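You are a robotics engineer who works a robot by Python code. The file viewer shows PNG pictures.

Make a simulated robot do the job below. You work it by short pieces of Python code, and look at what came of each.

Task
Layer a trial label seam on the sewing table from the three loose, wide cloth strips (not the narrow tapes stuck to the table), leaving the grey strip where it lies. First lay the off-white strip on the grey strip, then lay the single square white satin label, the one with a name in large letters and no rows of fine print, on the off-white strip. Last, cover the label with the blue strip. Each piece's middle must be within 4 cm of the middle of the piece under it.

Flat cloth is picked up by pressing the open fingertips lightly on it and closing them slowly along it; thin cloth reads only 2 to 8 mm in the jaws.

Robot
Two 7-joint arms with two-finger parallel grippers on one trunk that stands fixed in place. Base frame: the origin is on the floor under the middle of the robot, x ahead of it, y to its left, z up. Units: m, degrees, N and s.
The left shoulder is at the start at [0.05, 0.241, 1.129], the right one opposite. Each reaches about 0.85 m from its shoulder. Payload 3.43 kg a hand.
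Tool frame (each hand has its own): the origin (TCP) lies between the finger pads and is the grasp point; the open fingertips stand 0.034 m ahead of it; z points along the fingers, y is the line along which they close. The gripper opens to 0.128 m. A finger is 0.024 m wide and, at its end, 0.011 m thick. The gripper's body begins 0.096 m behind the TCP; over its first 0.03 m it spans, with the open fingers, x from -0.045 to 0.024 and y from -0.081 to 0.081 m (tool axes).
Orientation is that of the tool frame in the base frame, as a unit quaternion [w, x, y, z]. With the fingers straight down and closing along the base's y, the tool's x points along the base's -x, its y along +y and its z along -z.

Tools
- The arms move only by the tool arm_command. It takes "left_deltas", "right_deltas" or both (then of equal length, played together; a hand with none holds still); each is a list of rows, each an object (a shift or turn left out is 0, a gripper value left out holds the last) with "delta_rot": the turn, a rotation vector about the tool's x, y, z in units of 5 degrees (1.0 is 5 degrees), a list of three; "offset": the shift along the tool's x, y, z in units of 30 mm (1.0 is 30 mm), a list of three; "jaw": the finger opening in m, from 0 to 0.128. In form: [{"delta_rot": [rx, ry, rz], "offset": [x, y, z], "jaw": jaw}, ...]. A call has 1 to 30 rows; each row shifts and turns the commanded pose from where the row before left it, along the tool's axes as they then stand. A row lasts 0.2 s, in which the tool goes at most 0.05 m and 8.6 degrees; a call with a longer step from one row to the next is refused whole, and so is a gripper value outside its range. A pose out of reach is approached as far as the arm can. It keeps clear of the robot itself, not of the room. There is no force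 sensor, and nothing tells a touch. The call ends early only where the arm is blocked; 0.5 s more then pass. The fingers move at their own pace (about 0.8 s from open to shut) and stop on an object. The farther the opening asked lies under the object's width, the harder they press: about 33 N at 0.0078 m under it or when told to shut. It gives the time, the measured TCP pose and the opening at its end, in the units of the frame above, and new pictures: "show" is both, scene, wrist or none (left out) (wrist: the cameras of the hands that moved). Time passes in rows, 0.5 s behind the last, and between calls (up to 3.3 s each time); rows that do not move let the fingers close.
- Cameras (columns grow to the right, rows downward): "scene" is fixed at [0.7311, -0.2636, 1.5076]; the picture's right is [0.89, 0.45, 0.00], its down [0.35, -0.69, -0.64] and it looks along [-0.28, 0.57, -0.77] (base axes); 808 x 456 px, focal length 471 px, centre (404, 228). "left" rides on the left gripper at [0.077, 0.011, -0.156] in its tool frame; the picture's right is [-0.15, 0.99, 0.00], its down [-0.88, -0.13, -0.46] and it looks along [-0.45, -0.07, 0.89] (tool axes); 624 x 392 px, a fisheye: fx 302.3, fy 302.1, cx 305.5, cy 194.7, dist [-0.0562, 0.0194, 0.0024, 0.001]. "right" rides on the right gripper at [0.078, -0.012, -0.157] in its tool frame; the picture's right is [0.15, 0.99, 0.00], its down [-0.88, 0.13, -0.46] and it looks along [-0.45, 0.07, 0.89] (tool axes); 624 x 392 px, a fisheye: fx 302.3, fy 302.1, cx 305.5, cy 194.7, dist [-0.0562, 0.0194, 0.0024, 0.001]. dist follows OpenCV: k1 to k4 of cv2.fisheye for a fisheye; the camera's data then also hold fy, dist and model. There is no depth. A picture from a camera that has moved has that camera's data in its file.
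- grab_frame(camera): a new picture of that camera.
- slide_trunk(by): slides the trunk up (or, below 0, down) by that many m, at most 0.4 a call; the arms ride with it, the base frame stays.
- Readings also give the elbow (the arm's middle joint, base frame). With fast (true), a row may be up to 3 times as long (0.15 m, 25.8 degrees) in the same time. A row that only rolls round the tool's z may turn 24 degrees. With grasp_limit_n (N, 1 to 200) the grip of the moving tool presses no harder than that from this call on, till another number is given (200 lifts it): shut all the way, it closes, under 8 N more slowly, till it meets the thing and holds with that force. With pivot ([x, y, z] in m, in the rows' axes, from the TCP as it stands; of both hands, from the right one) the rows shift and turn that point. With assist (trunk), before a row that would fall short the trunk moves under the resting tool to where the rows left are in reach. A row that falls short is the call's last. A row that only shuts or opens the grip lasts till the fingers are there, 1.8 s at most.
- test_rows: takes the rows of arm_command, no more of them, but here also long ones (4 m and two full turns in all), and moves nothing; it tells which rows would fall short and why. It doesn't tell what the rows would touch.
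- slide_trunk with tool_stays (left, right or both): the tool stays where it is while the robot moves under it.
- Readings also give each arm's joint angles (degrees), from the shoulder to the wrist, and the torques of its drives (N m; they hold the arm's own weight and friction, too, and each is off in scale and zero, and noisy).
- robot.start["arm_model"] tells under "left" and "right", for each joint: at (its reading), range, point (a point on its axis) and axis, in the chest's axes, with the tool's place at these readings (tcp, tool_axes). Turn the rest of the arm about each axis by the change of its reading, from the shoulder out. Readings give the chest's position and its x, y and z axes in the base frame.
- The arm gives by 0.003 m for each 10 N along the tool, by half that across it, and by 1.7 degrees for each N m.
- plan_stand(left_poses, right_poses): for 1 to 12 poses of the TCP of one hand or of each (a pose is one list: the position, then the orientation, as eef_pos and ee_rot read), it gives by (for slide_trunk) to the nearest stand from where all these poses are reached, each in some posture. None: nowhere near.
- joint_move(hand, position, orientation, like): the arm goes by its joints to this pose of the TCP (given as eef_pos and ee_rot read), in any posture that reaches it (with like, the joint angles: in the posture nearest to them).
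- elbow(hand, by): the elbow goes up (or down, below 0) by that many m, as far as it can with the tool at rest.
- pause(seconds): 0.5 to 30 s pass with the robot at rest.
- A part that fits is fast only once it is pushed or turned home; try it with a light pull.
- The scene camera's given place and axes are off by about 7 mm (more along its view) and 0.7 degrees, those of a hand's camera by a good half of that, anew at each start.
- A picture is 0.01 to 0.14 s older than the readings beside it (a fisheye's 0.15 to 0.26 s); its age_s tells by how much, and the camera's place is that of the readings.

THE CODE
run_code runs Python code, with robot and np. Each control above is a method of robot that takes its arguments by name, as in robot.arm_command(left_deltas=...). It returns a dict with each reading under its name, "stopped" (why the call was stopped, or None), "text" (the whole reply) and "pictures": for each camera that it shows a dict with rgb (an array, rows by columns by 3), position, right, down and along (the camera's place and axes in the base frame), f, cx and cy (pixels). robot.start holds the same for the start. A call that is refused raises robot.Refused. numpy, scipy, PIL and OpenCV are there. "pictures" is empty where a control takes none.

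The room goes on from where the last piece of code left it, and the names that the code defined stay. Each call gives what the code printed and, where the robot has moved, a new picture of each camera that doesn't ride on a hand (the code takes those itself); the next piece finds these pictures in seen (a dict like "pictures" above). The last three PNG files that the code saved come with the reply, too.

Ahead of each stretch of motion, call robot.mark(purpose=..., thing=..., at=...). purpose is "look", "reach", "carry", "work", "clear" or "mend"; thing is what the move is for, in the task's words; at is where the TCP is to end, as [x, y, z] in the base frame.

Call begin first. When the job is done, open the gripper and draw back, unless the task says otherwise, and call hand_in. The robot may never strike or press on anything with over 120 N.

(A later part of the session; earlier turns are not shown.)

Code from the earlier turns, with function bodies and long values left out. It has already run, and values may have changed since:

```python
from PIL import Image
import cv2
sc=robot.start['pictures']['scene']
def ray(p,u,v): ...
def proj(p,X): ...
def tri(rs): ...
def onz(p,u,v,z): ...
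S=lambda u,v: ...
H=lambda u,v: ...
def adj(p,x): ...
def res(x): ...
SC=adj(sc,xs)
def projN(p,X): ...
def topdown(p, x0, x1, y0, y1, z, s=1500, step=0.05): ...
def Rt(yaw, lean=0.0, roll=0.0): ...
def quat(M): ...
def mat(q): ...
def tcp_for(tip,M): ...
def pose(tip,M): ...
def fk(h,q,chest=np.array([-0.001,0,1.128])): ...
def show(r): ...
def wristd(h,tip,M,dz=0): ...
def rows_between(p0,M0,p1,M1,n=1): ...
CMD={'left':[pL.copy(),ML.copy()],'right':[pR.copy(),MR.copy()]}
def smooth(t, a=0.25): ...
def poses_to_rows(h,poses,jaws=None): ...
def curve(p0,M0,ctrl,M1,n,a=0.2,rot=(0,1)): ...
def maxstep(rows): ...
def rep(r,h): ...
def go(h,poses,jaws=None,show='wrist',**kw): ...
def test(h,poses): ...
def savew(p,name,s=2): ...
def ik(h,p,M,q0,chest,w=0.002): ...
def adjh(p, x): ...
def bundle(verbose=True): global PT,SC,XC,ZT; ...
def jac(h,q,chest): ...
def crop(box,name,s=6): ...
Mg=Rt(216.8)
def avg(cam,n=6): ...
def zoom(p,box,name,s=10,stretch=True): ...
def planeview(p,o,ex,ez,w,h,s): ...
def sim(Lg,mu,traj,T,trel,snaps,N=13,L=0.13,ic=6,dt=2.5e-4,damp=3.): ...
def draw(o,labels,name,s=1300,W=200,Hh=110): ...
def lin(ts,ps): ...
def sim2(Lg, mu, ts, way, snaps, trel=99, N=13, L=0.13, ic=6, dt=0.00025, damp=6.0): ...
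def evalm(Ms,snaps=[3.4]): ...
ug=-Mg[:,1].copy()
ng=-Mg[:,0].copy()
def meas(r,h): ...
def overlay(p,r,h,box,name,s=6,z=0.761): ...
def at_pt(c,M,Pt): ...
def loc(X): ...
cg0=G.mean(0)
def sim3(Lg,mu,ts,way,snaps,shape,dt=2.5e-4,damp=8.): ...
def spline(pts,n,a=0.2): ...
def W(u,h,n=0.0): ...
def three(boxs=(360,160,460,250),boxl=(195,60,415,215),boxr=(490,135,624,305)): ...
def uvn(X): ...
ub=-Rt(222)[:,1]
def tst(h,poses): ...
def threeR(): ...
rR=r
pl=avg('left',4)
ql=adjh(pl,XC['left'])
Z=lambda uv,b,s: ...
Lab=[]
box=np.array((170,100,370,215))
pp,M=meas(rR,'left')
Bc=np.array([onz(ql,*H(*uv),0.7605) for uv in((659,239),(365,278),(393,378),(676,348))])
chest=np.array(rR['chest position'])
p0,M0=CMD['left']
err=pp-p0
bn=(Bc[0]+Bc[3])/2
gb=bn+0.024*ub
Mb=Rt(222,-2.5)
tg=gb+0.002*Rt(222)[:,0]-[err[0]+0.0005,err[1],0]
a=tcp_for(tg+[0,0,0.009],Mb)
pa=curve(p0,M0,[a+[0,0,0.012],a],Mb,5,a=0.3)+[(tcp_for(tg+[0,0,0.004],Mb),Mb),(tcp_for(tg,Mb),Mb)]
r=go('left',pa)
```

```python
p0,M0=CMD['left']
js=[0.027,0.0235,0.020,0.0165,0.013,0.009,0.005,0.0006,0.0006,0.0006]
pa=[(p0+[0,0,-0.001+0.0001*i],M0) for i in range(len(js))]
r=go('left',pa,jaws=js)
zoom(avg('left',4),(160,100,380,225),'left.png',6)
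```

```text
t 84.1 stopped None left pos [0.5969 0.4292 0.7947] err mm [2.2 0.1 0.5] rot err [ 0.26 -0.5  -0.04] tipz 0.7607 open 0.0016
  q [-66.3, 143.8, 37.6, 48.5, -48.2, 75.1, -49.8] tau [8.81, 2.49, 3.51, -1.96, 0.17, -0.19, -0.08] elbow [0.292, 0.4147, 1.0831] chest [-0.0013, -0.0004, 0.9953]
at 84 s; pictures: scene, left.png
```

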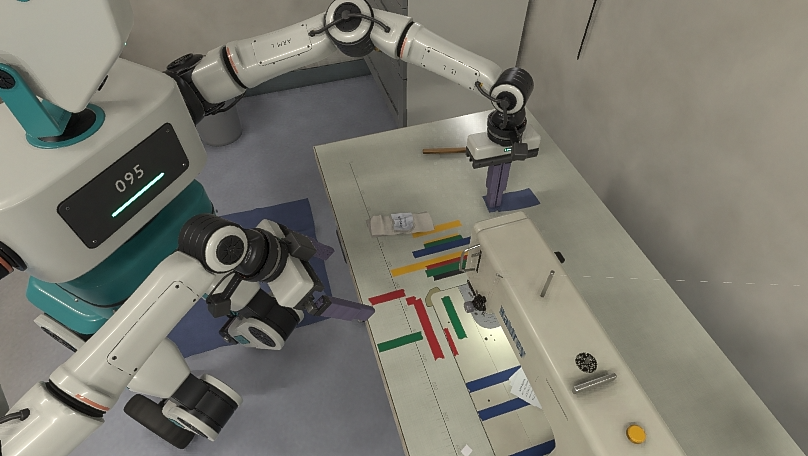

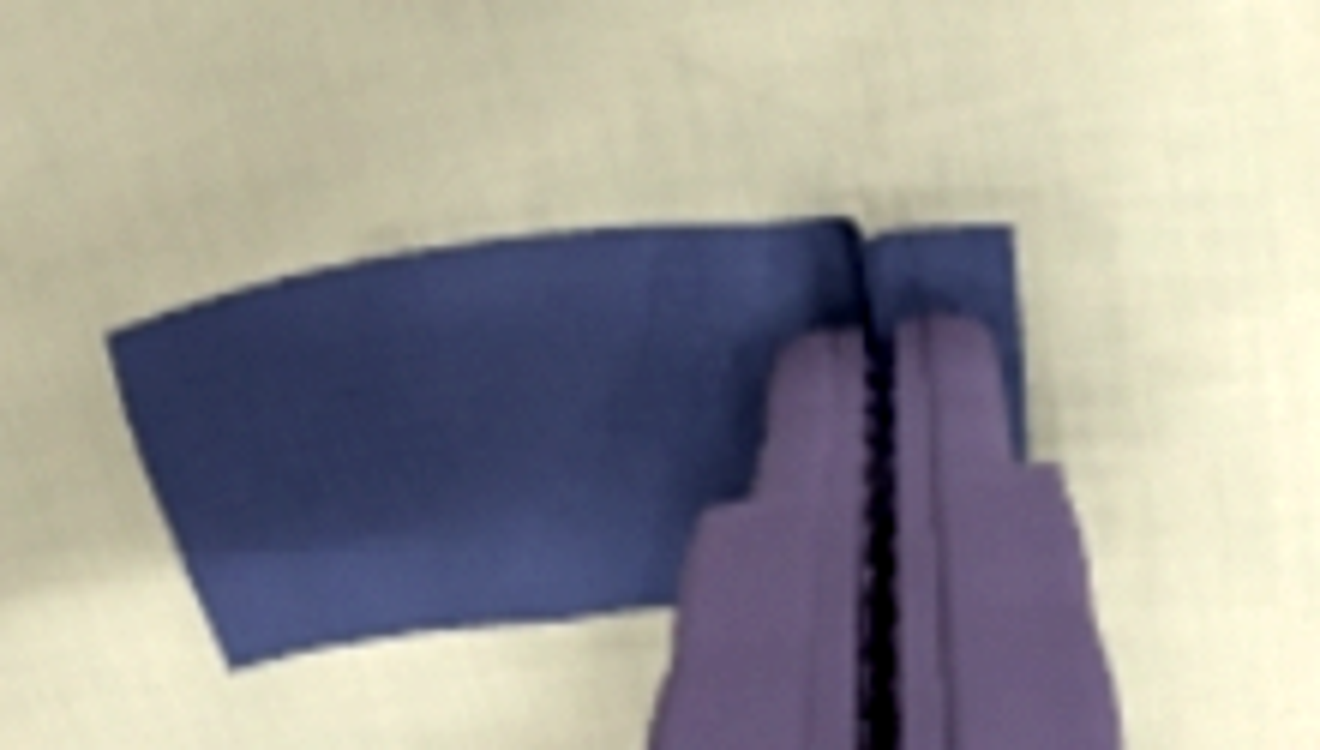

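```python
p0,M0=CMD['left']
robot.mark(purpose='carry',thing='blue strip',at=[float(v) for v in tcp_for(cg0-0.034*ug+[0,0,0.008],Mg)])
err=np.array([0.0,0.001,-0.003])
pe=tcp_for(W(0.074,0.112,0.002),Mg)
pa=curve(p0,M0,[p0+[-0.004,-0.002,0.08],p0+[-0.02,-0.02,0.135],pe+[0.03,0.03,0.01],pe],Mg,13,a=0.3)
test('left',pa)
r=go('left',pa)
zoom(avg('left',4),(215,60,405,215),'left.png',6)
zoom(avg('scene',4),(365,150,465,250),'a.png',10)
zoom(avg('right',4),(290,150,450,290),'right.png',7)
```

```text
(np.float64(0.0231), np.float64(0.63)) every row is in reach
t 87.0 stopped None left pos [0.5056 0.3394 0.9073] err mm [-1.   2.2 -2.7] rot err [-0.21 -0.15 -0.03] tipz 0.8733 open 0.0016
  q [-40.5, 139.5, 37.5, 81.3, -52.4, 82.5, -31.8] tau [8.49, 3.41, 5.92, -2.69, 0.19, 0.05, -0.1] elbow [0.2187, 0.4339, 1.1662] chest [-0.0003, 0.0005, 0.9932]
at 87 s; pictures: scene, left.png, a.png, right.png
```

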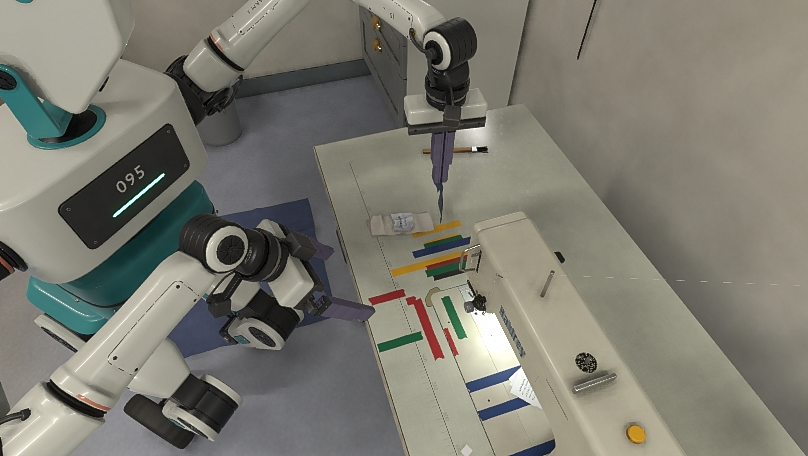

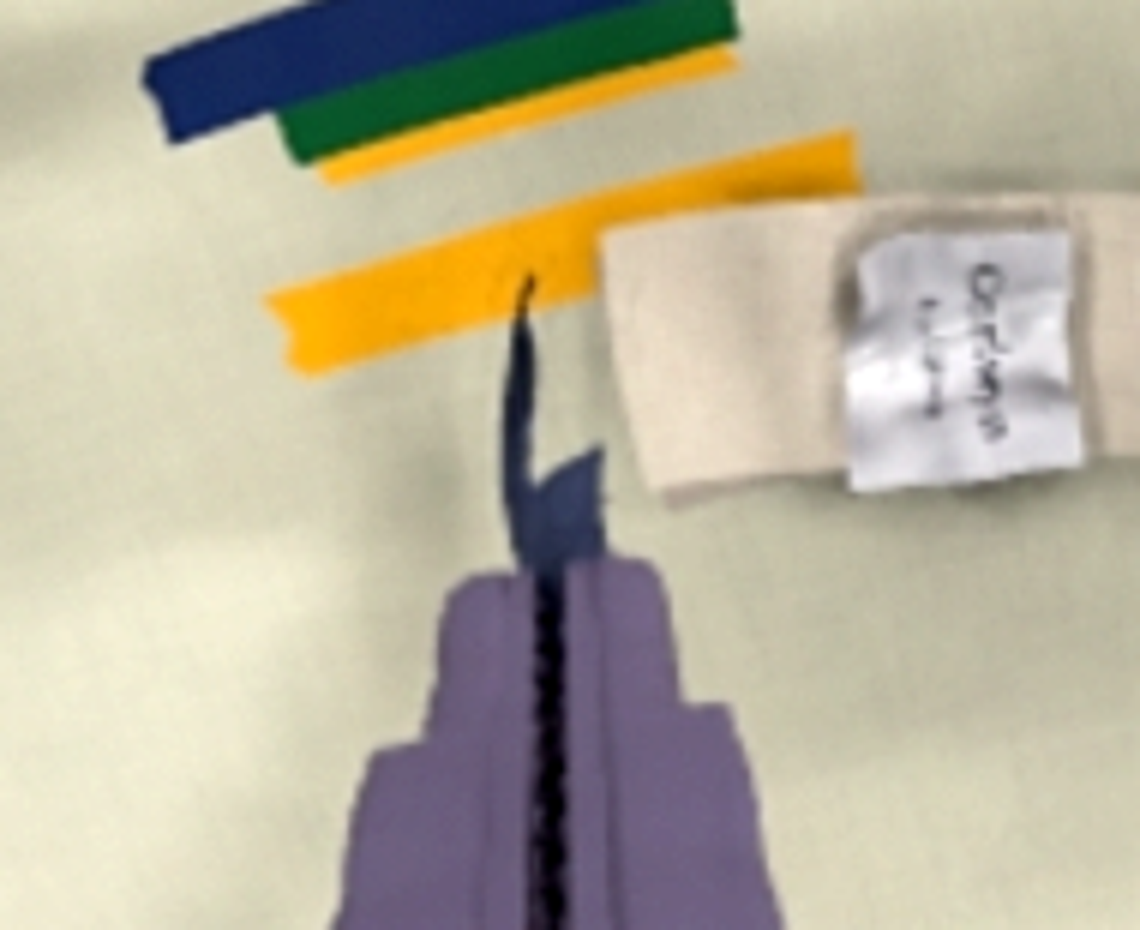

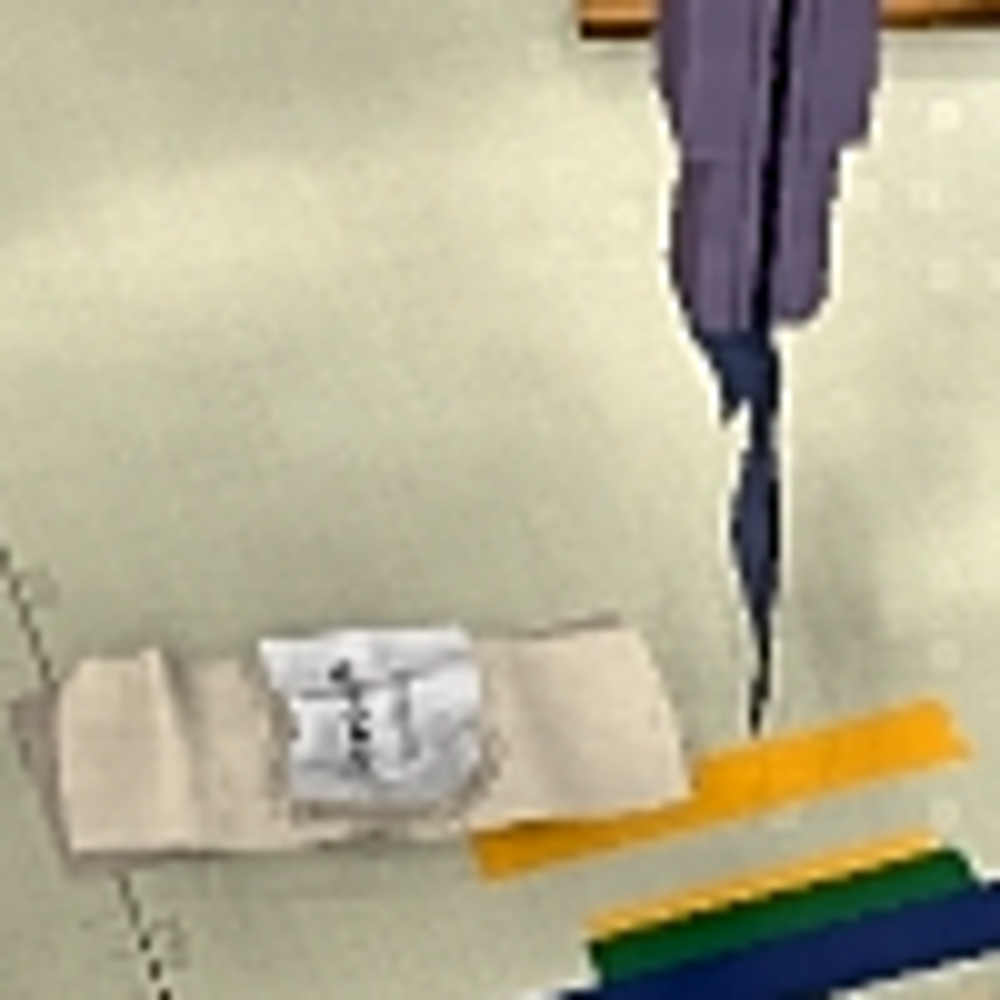

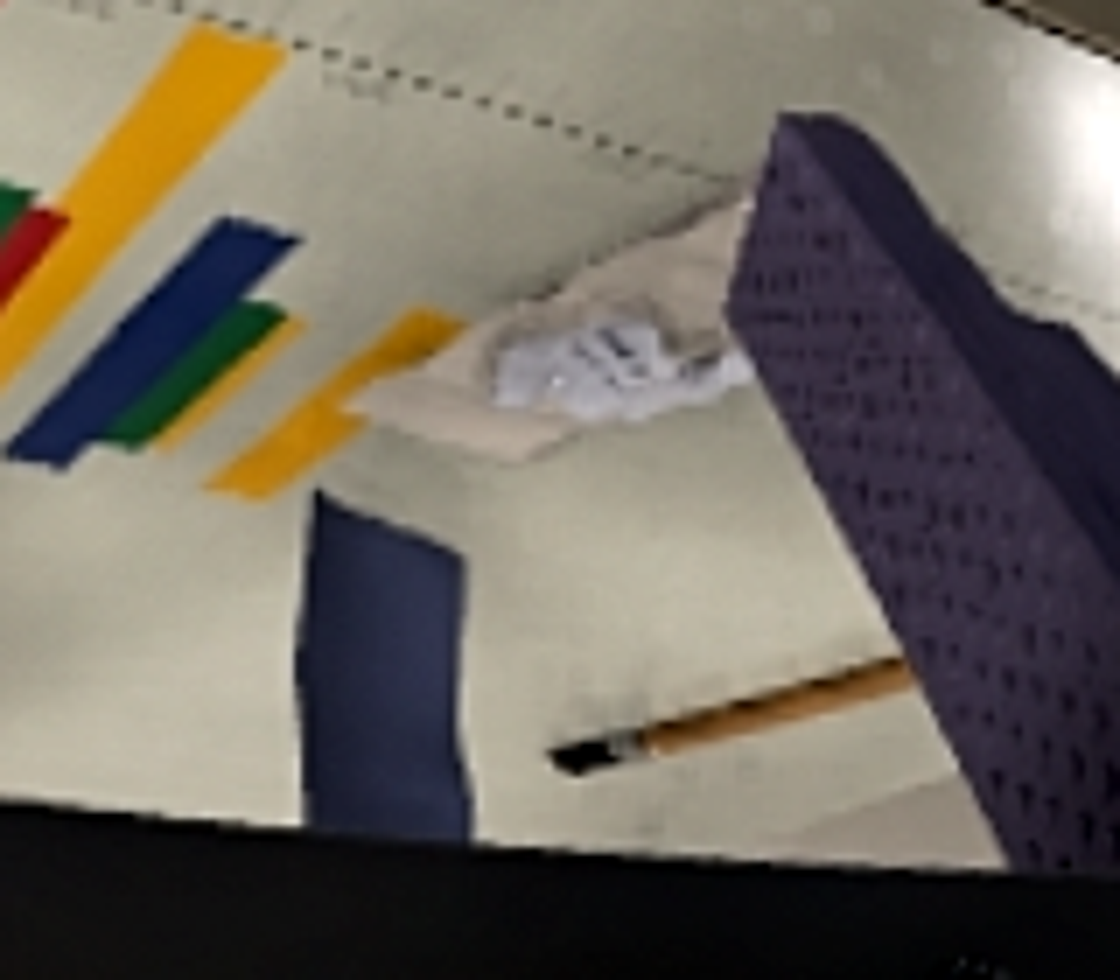

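```python
Q={c:adjh(avg(c,4),XC[c]) for c in('scene','left','right')}
pp,M=meas(r,'left');tip=pp+0.034*M[:,2];print('tip',uvn(tip),tip[2])
for n,f in dict(front=dict(scene=Z((755,735),(365,150),10),right=Z((318,488),(290,150),7),left=Z((532,272),(215,60),6)),back=dict(scene=Z((730,535),(365,150),10),right=Z((468,558),(290,150),7)),stub=dict(scene=Z((727,420),(365,150),10),left=Z((601,446),(215,60),6))).items():
    X,e=tri([ray(Q[c],*uv) for c,uv in f.items()]);print(n,loc(X),uvn(X),np.round(e,4))
for n,uv in dict(wf=(600,232),wb=(650,490),l1=(865,240),l2=(1068,233),l3=(1083,467),l4=(852,492)).items(): print(n,uvn(onz(Q['left'],*Z(uv,(215,60),6),0.762 if n[0]=='w' else 0.765)))
```

```text
tip [0.0739 0.0034] 0.873300340018701
front [ 0.0003 -0.0285 -0.1006] [ 0.0743 -0.0251] [0.0018 0.0015 0.0003]
back [ 0.0058  0.0187 -0.0964] [0.0797 0.0222] [0.0004 0.0004]
stub [-0.0078 -0.0192 -0.0199] [ 0.0661 -0.0157] [0.0002 0.0002]
wf [ 0.0625 -0.0282]
wb [0.0604 0.0186]
l1 [ 0.0186 -0.0218]
l2 [-0.017  -0.0198]
l3 [-0.0168  0.0228]
l4 [0.0254 0.0226]
at 87 s; pictures: none, as the robot has not moved
```

```python
p0,M0=CMD['left'];err=np.array([0.001,0.002,-0.0024])
way=[(.0735,.1095,0),(.071,.104,0),(.066,.099,0),(.059,.095,0),(.051,.090,0),(.042,.084,0),(.033,.077,0),(.025,.069,-2),(.017,.062,-5),(.010,.055,-9),(.003,.048,-13),(-.004,.041,-17),(-.011,.034,-21),(-.017,.027,-25),(-.023,.021,-27),(-.027,.016,-26),(-.030,.012,-21),(-.032,.0095,-15),(-.0335,.008,-9),(-.034,.007,-4)]
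ns=np.linspace(0.0045,0.000,len(way))
pa=[(tcp_for(W(u_,h_,n_),Rt(216.8,0,t)),Rt(216.8,0,t)) for (u_,h_,t),n_ in zip(way,ns)]
test('left',pa)
r=go('left',pa)
def three(boxs=(360,180,450,250),boxl=(165,90,395,225),boxr=(320,160,420,240)):
    zoom(avg('left',4),boxl,'left.png',5);zoom(avg('scene',4),boxs,'a.png',11);zoom(avg('right',4),boxr,'right.png',10)
three()
```

```text
(np.float64(0.0114), np.float64(6.0)) every row is in reach
t 91.7 stopped None left pos [0.4236 0.2719 0.8025] err mm [ 0.9  0.6 -1.8] rot err [-0.12 -0.54 -0.17] tipz 0.7686 open 0.0016
  q [-41.5, 135.4, 33.5, 108.5, -58.2, 65.8, -14.1] tau [7.32, 3.25, 6.23, -1.89, 0.16, 0.1, 0.0] elbow [0.2126, 0.4531, 1.1576] chest [0.0006, -0.0, 0.995]
at 92 s; pictures: scene, left.png, a.png, right.png
```

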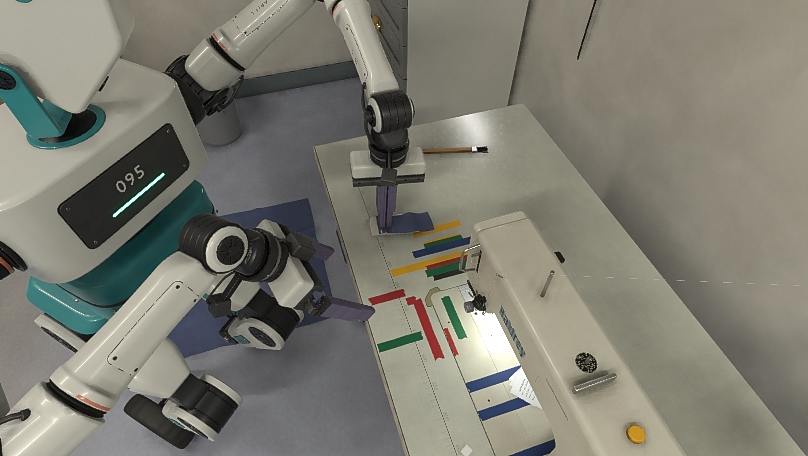

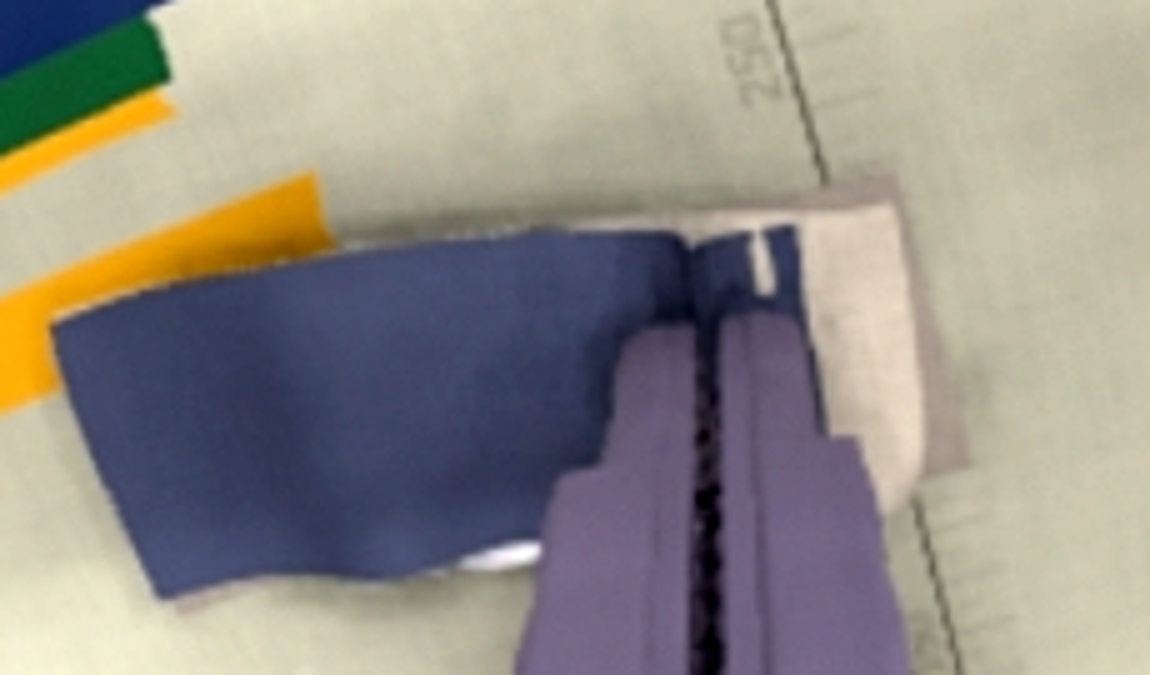

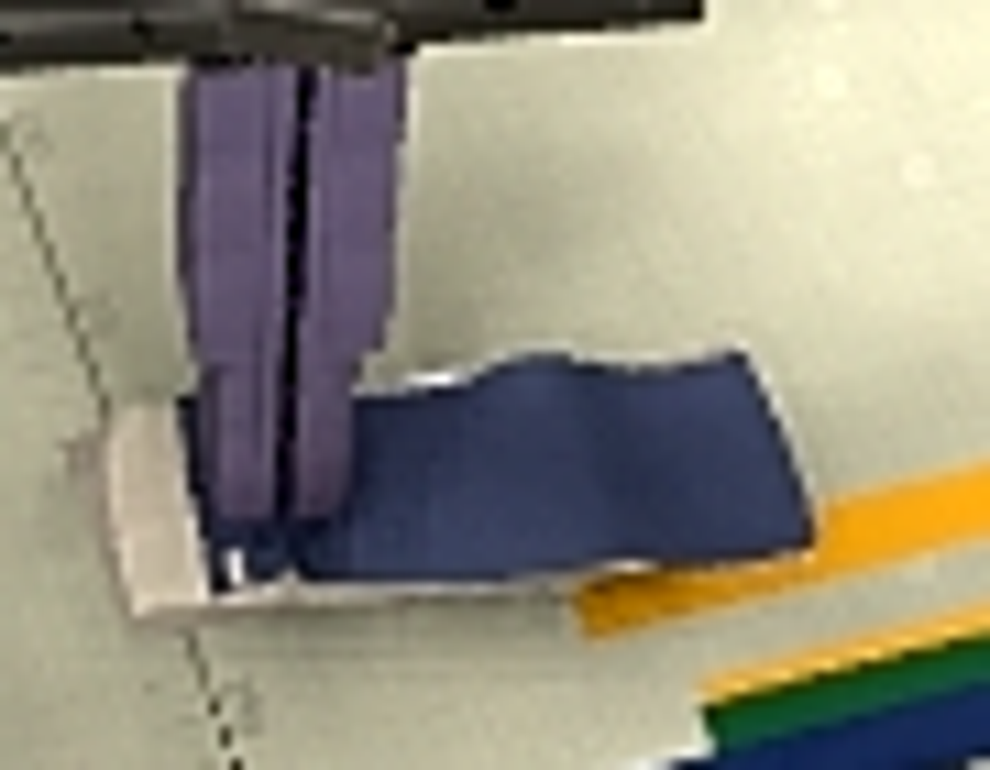

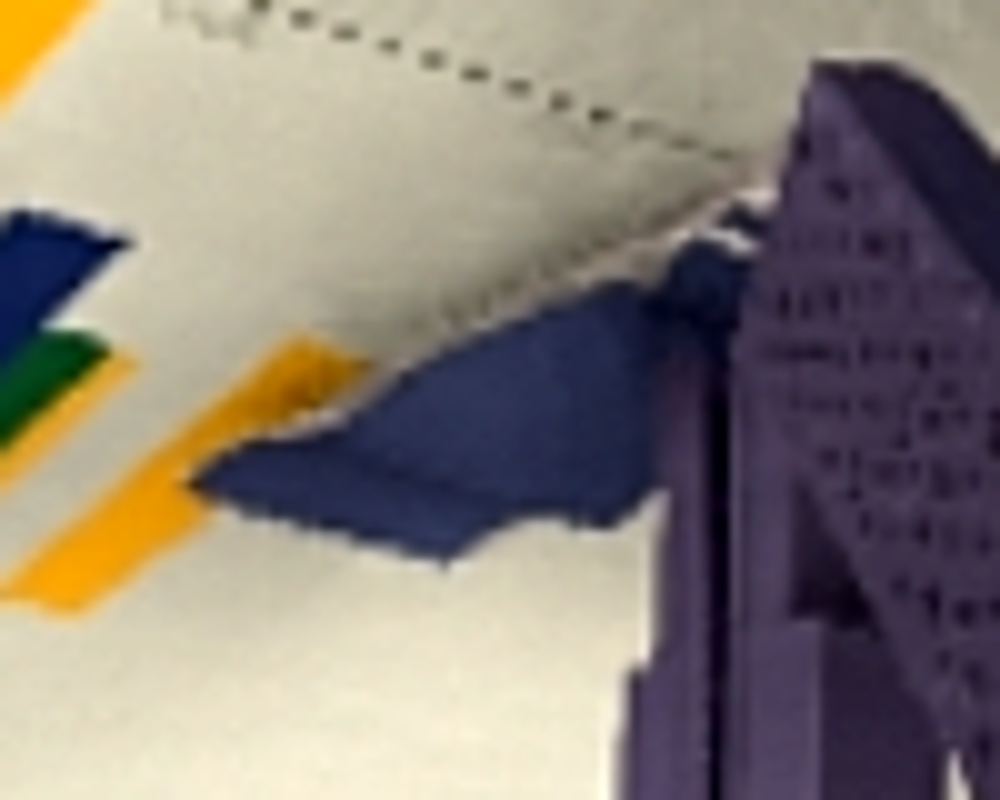

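```python
p0,M0=CMD['left'];pp,M=meas(r,'left');err=pp-p0;print(uvn(pp+0.034*M[:,2]))
pe=tcp_for(W(-.043,.04,0.002),Mg)
robot.mark(purpose='clear',thing='blue strip',at=[float(v) for v in pe])
way=[(-.034,.0062,0.0008),(-.0345,.0055,0.0012),(-.037,.0052,0.0015),(-.040,.005,0.0015),(-.0425,.005,0.0015),(-.043,.005,0.0015),(-.043,.0055,0.0015)]
pa=[(tcp_for(W(*w),Mg),Mg) for w in way]
pa+=curve(pa[-1][0],Mg,[pe],Mg,4,a=0.4)
r=go('left',pa,jaws=[0.005,0.010,0.015,0.019,0.023,None,None]+[None]*4)
three(boxl=(165,80,395,215))
```

```text
[-0.0343 -0.0016]
t 94.6 stopped None left pos [0.4112 0.2702 0.8331] err mm [-1.3  2.7 -3.7] rot err [-0.05 -0.36 -0.29] tipz 0.7991 open 0.0232
  q [-34.6, 135.7, 33.1, 113.2, -59.1, 67.5, -10.1] tau [7.25, 3.16, 6.04, -2.02, 0.15, 0.06, -0.04] elbow [0.1966, 0.4501, 1.1734] chest [0.0006, -0.0001, 0.995]
at 95 s; pictures: scene, left.png, a.png, right.png
```

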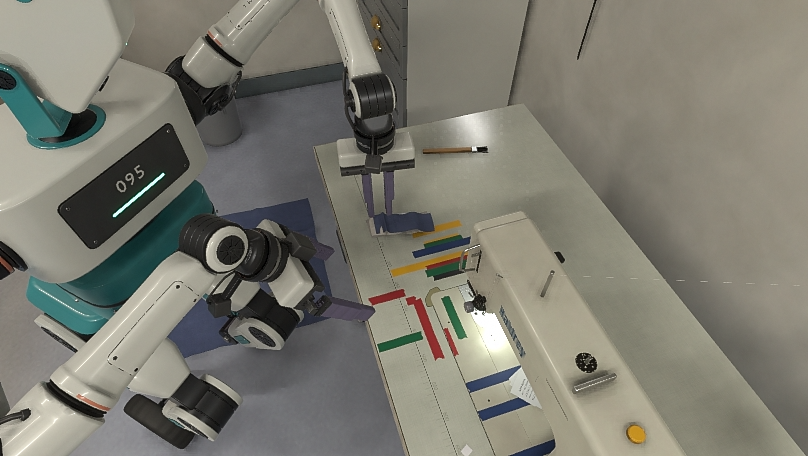

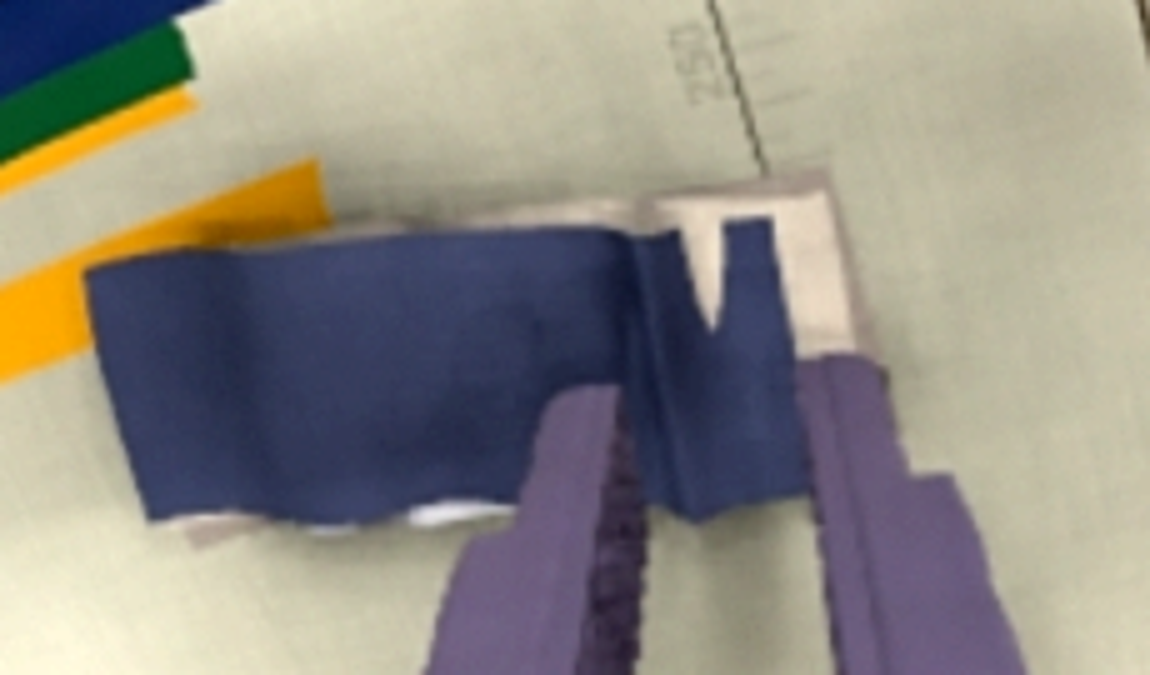

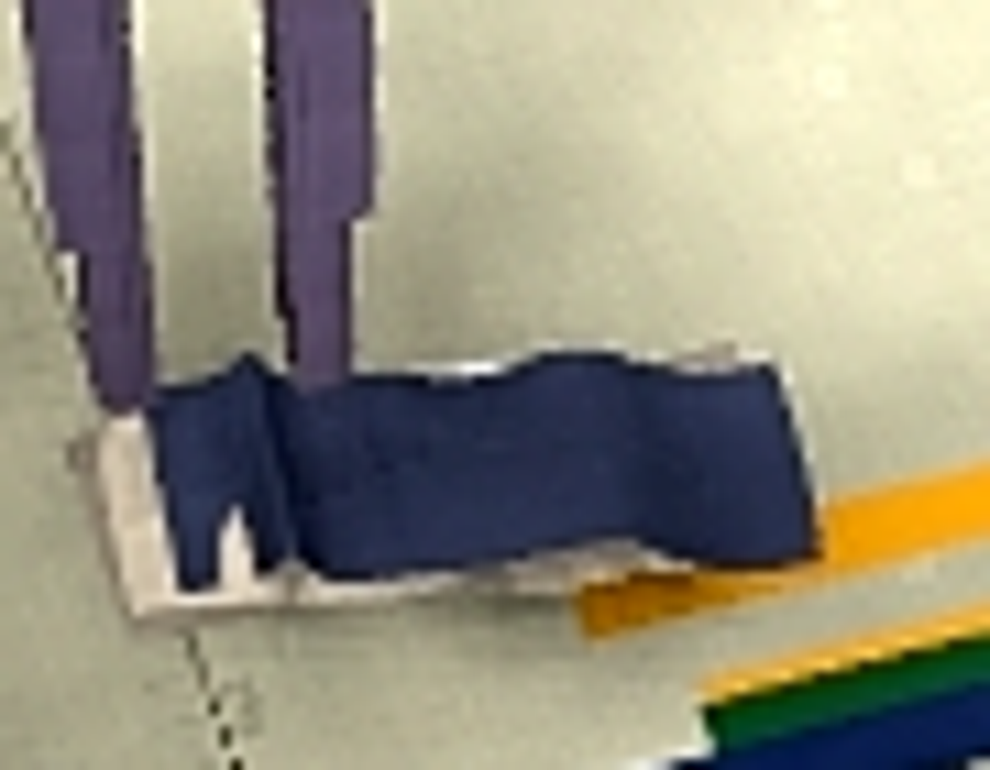

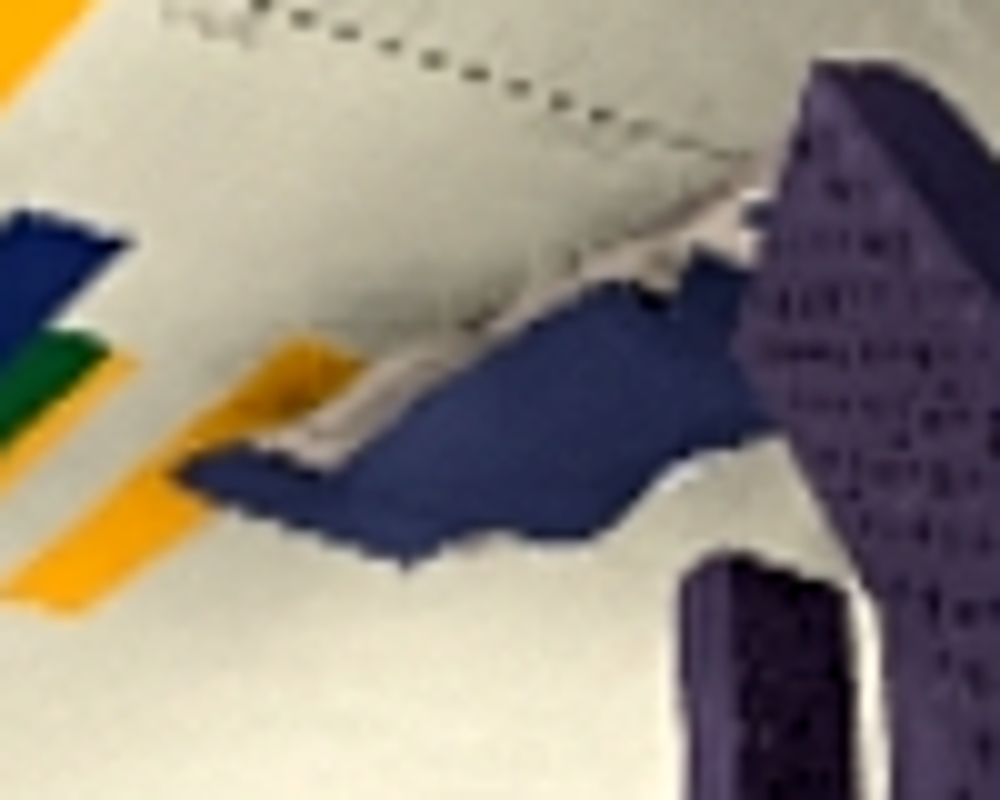

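```python
Q={c:adjh(avg(c,8),XC[c]) for c in('scene','left','right')}
zl=lambda uv:Z(uv,(165,80),5);zs=lambda uv:Z(uv,(360,180),11);zr=lambda uv:Z(uv,(320,160),10)
FF=dict(b_farfront=dict(left=zl((84,268)),scene=zs((822,553)),right=zr((168,475))),b_farback=dict(left=zl((148,522)),scene=zs((776,366)),right=zr((408,568))),
b_nearfront=dict(left=zl((772,214)),scene=zs((183,591))),b_nearback=dict(left=zl((812,495)),scene=zs((145,388))),ridgeback=dict(left=zl((697,522)),scene=zs((247,353))),
w_nearfront=dict(left=zl((822,189)),scene=zs((138,613))),g_nearfront=dict(left=zl((828,170)),scene=zs((130,632))),g_farback=dict(left=zl((194,549)),scene=zs((735,343))),lab=dict(left=zl((412,522)),scene=zs((480,368))))
for n,f in FF.items():
    X,e=tri([ray(Q[c],*uv) for c,uv in f.items()]);print(n,uvn(X),X[2].round(4),np.round(e,4))
ims=[planeview(Q[c],cg0-0.022*ng-[0,0,0.001],ug,np.array([0,0,1.]),0.16,0.04,8000) for c in('scene','right','left')]
Image.fromarray(np.vstack(ims)).save('a.png')
def stackview(p,z=0.764,s=7000):
    a=np.arange(int(.17*s))/s-.085;b=.04-np.arange(int(.08*s))/s;A,B=np.meshgrid(a,b)
    X=np.array([cg0[0],cg0[1],z])+A[...,None]*ug+B[...,None]*ng
    u,v=projN(p,X);im=cv2.remap(np.ascontiguousarray(p['rgb']),u.astype('f4'),v.astype('f4'),cv2.INTER_CUBIC)
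    im=(np.clip((im/255.)**0.6*1.15,0,1)*255).astype('u1');cv2.drawMarker(im,(int(.085*s),int(.04*s)),(255,0,0),cv2.MARKER_CROSS,14);return im
Image.fromarray(np.vstack([stackview(Q['left']),stackview(adjh(pl,XC['left']))])).save('b.png')
```

```text
b_farfront [ 0.0612 -0.0311] 0.7592 [0.0014 0.001  0.0009]
b_farback [0.0624 0.0157] 0.7603 [0.0017 0.002  0.0013]
b_nearfront [-0.055  -0.0176] 0.7552 [0.0006 0.0006]
b_nearback [-0.0553  0.0321] 0.7555 [0.0003 0.0003]
ridgeback [-0.0357  0.0308] 0.7631 [0.0003 0.0003]
w_nearfront [-0.0636 -0.0203] 0.754 [0.0005 0.0005]
g_nearfront [-0.0653 -0.0228] 0.7519 [0.0003 0.0003]
g_farback [0.0579 0.0269] 0.7523 [0. 0.]
lab [0.0098 0.0231] 0.7611 [0.0025 0.0025]
at 95 s; pictures: a.png, b.png
```

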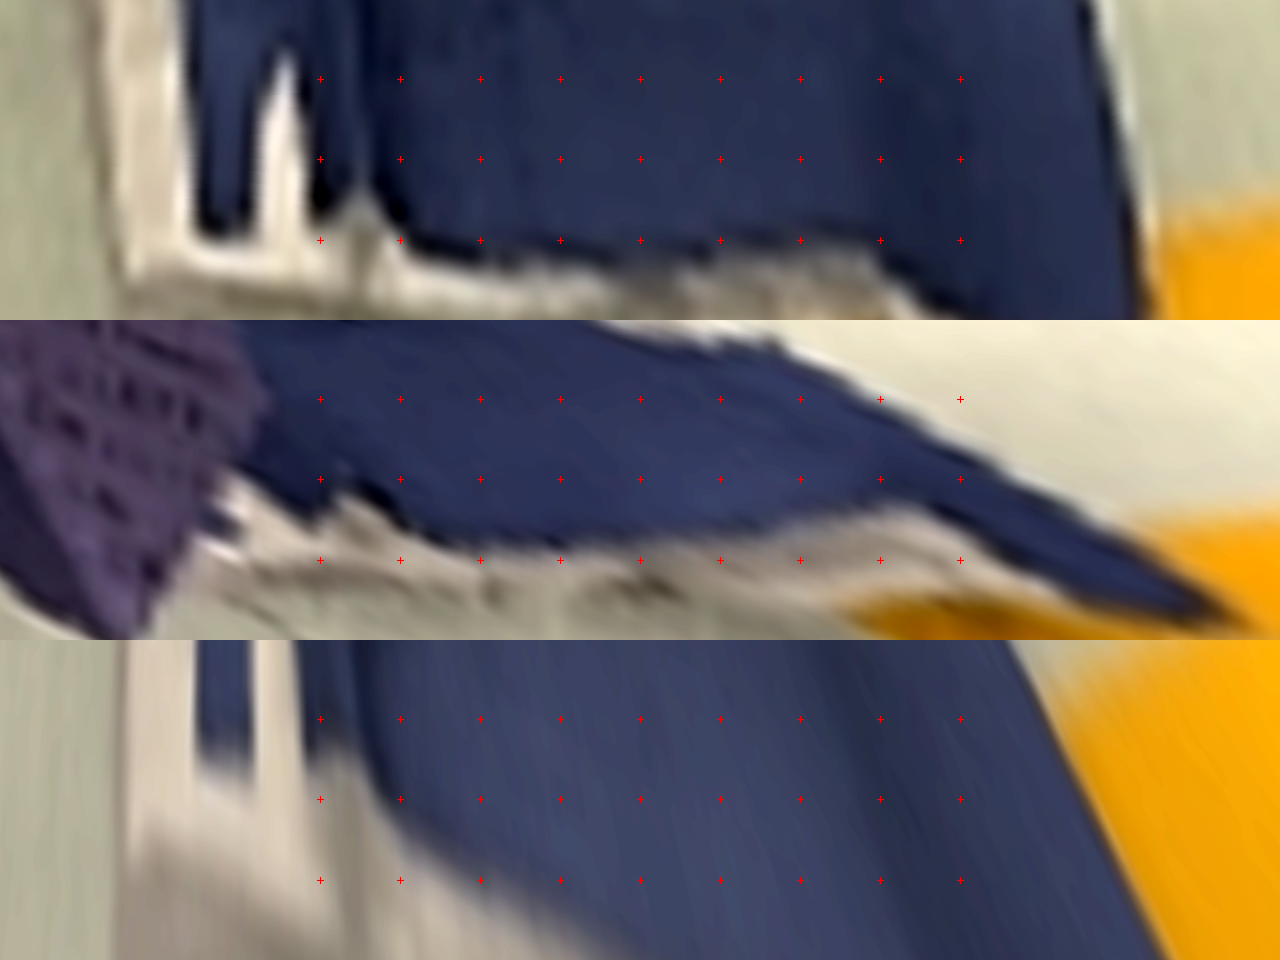

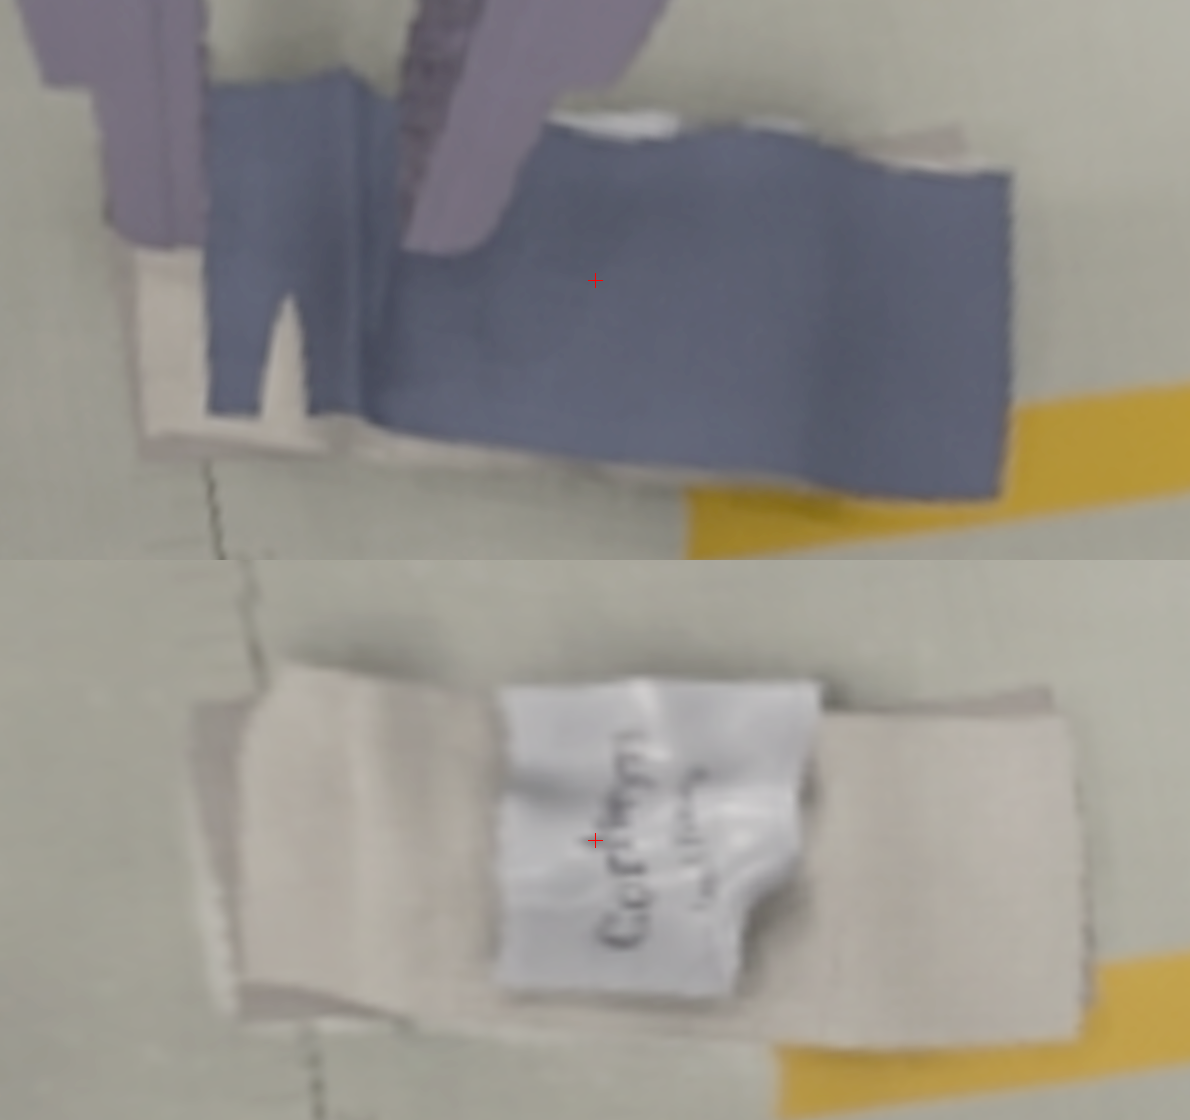

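```python
p0,M0=CMD['left']
pe=np.array([0.36,0.38,0.94])
robot.mark(purpose='clear',thing='blue strip',at=[float(v) for v in pe])
pa=curve(p0,M0,[p0+[0,0.01,0.07],pe],M0,9,a=0.35)
test('left',pa)
r=go('left',pa,jaws=[None,None,0.05,0.08,0.11,0.128,None,None,None])
print(r['right_opening'],r['right_eef_pos'])
ps=avg('scene',6)
zoom(ps,(355,195,455,255),'a.png',11,stretch=False)
savew(avg('left',4),'left.png')
im=np.hstack([sc['rgb'][120:456,340:620],ps['rgb'][120:456,340:620]])
Image.fromarray(im).resize((im.shape[1]*2,im.shape[0]*2),Image.LANCZOS).save('b.png')
```

```text
(np.float64(0.0292), np.float64(0.0)) every row is in reach
t 96.7 stopped None left pos [0.3597 0.3826 0.9376] err mm [-0.3  2.6 -2.4] rot err [-0.1  -0.46 -0.14] tipz 0.9036 open 0.1278
  q [-9.0, 116.5, 26.7, 109.7, -59.9, 95.0, -23.8] tau [4.73, 6.86, 6.34, -1.6, 0.11, -0.12, 0.04] elbow [0.0885, 0.517, 1.1362] chest [-0.0, 0.0002, 0.9925]
0.128 [0.4505, 0.0612, 0.8681]
at 97 s; pictures: scene, a.png, left.png, b.png
```

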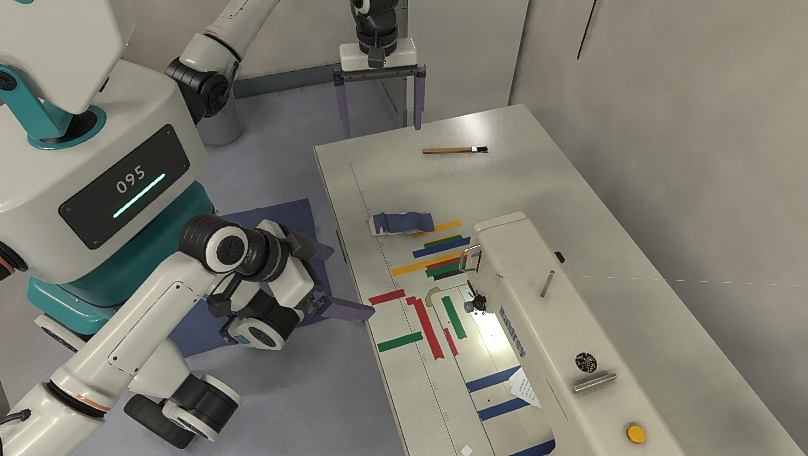

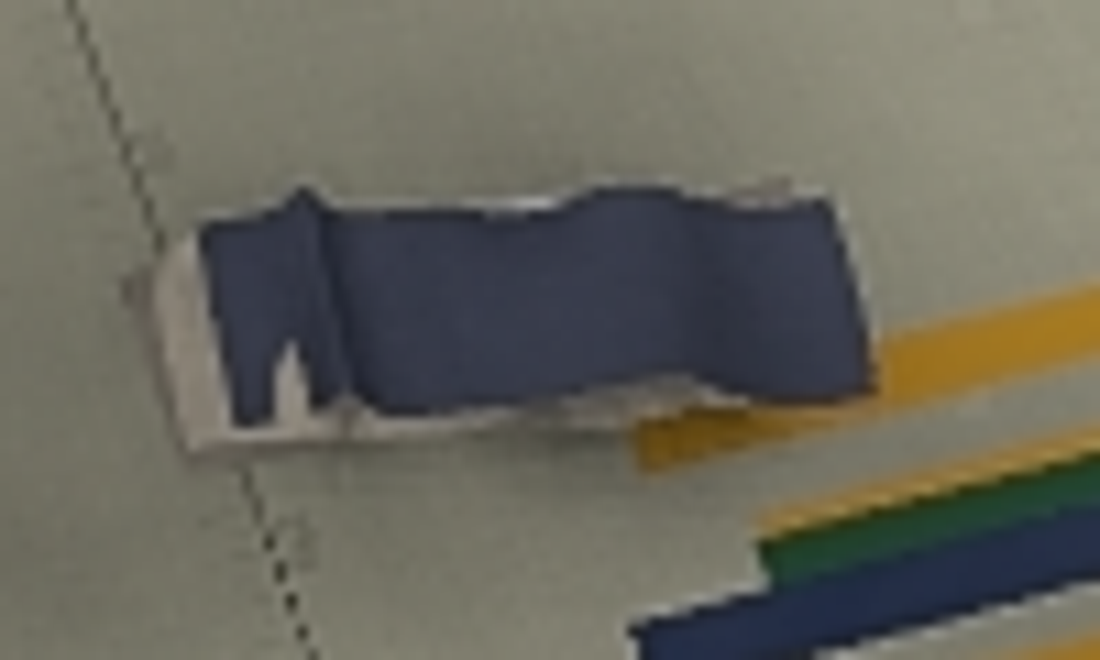

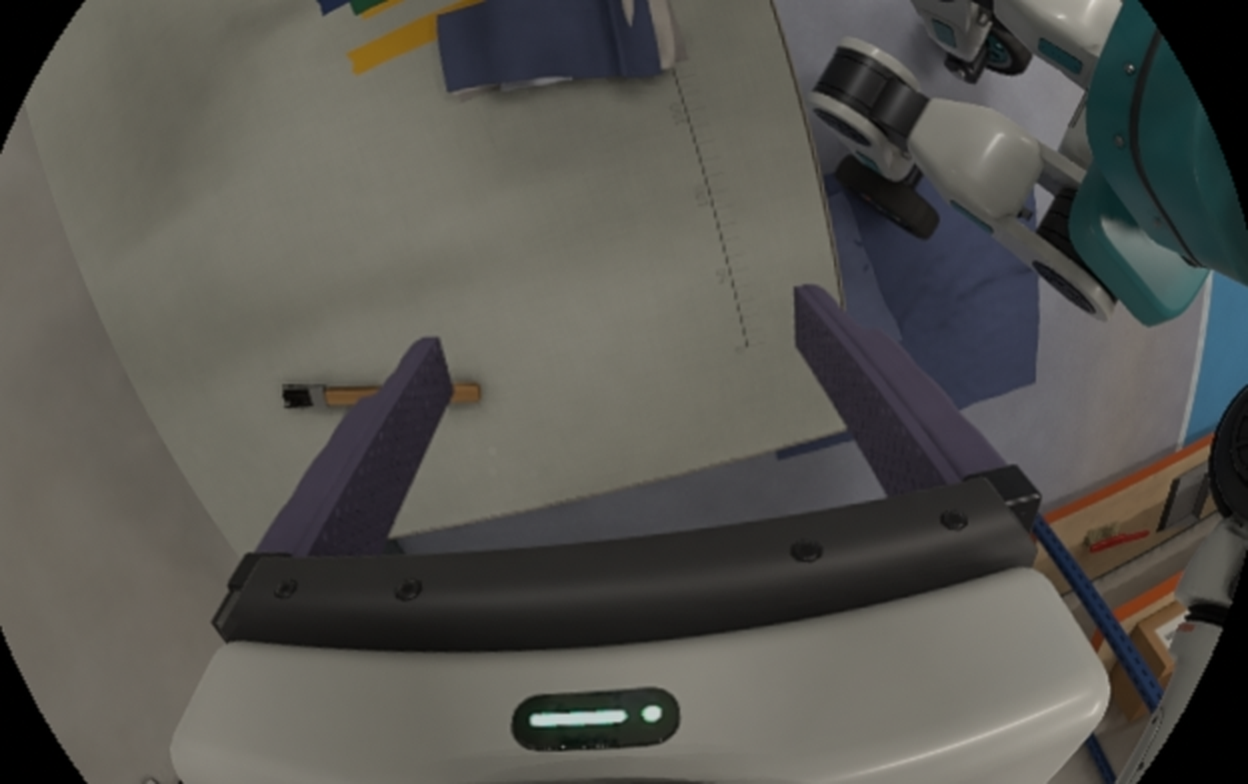

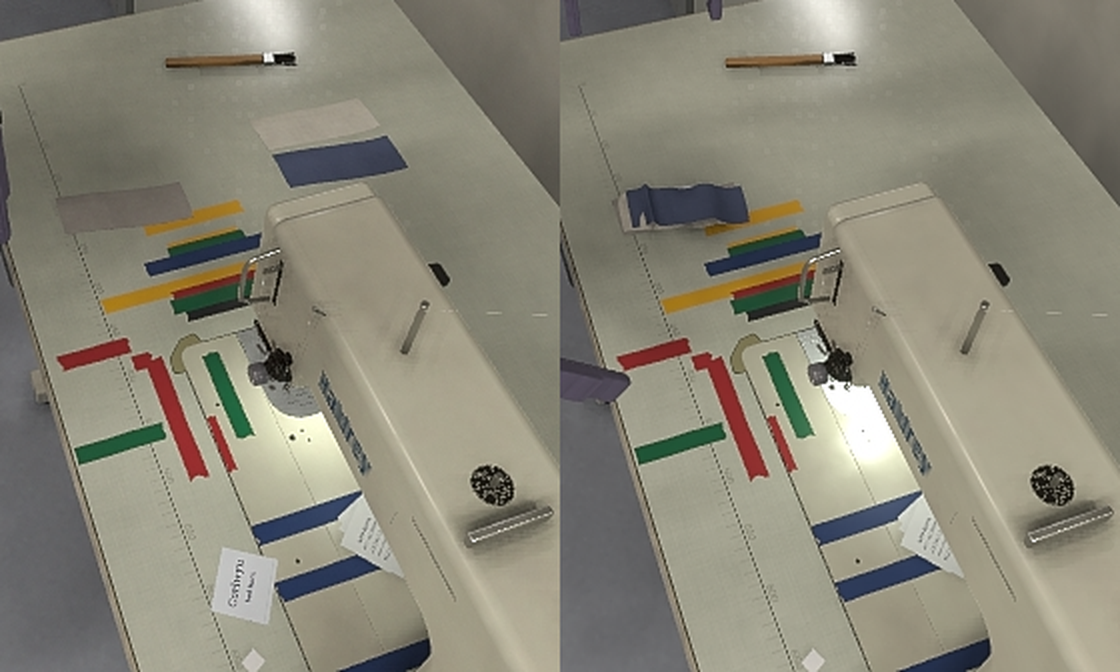

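Request:
hand_in()

```text
Handed in.
```

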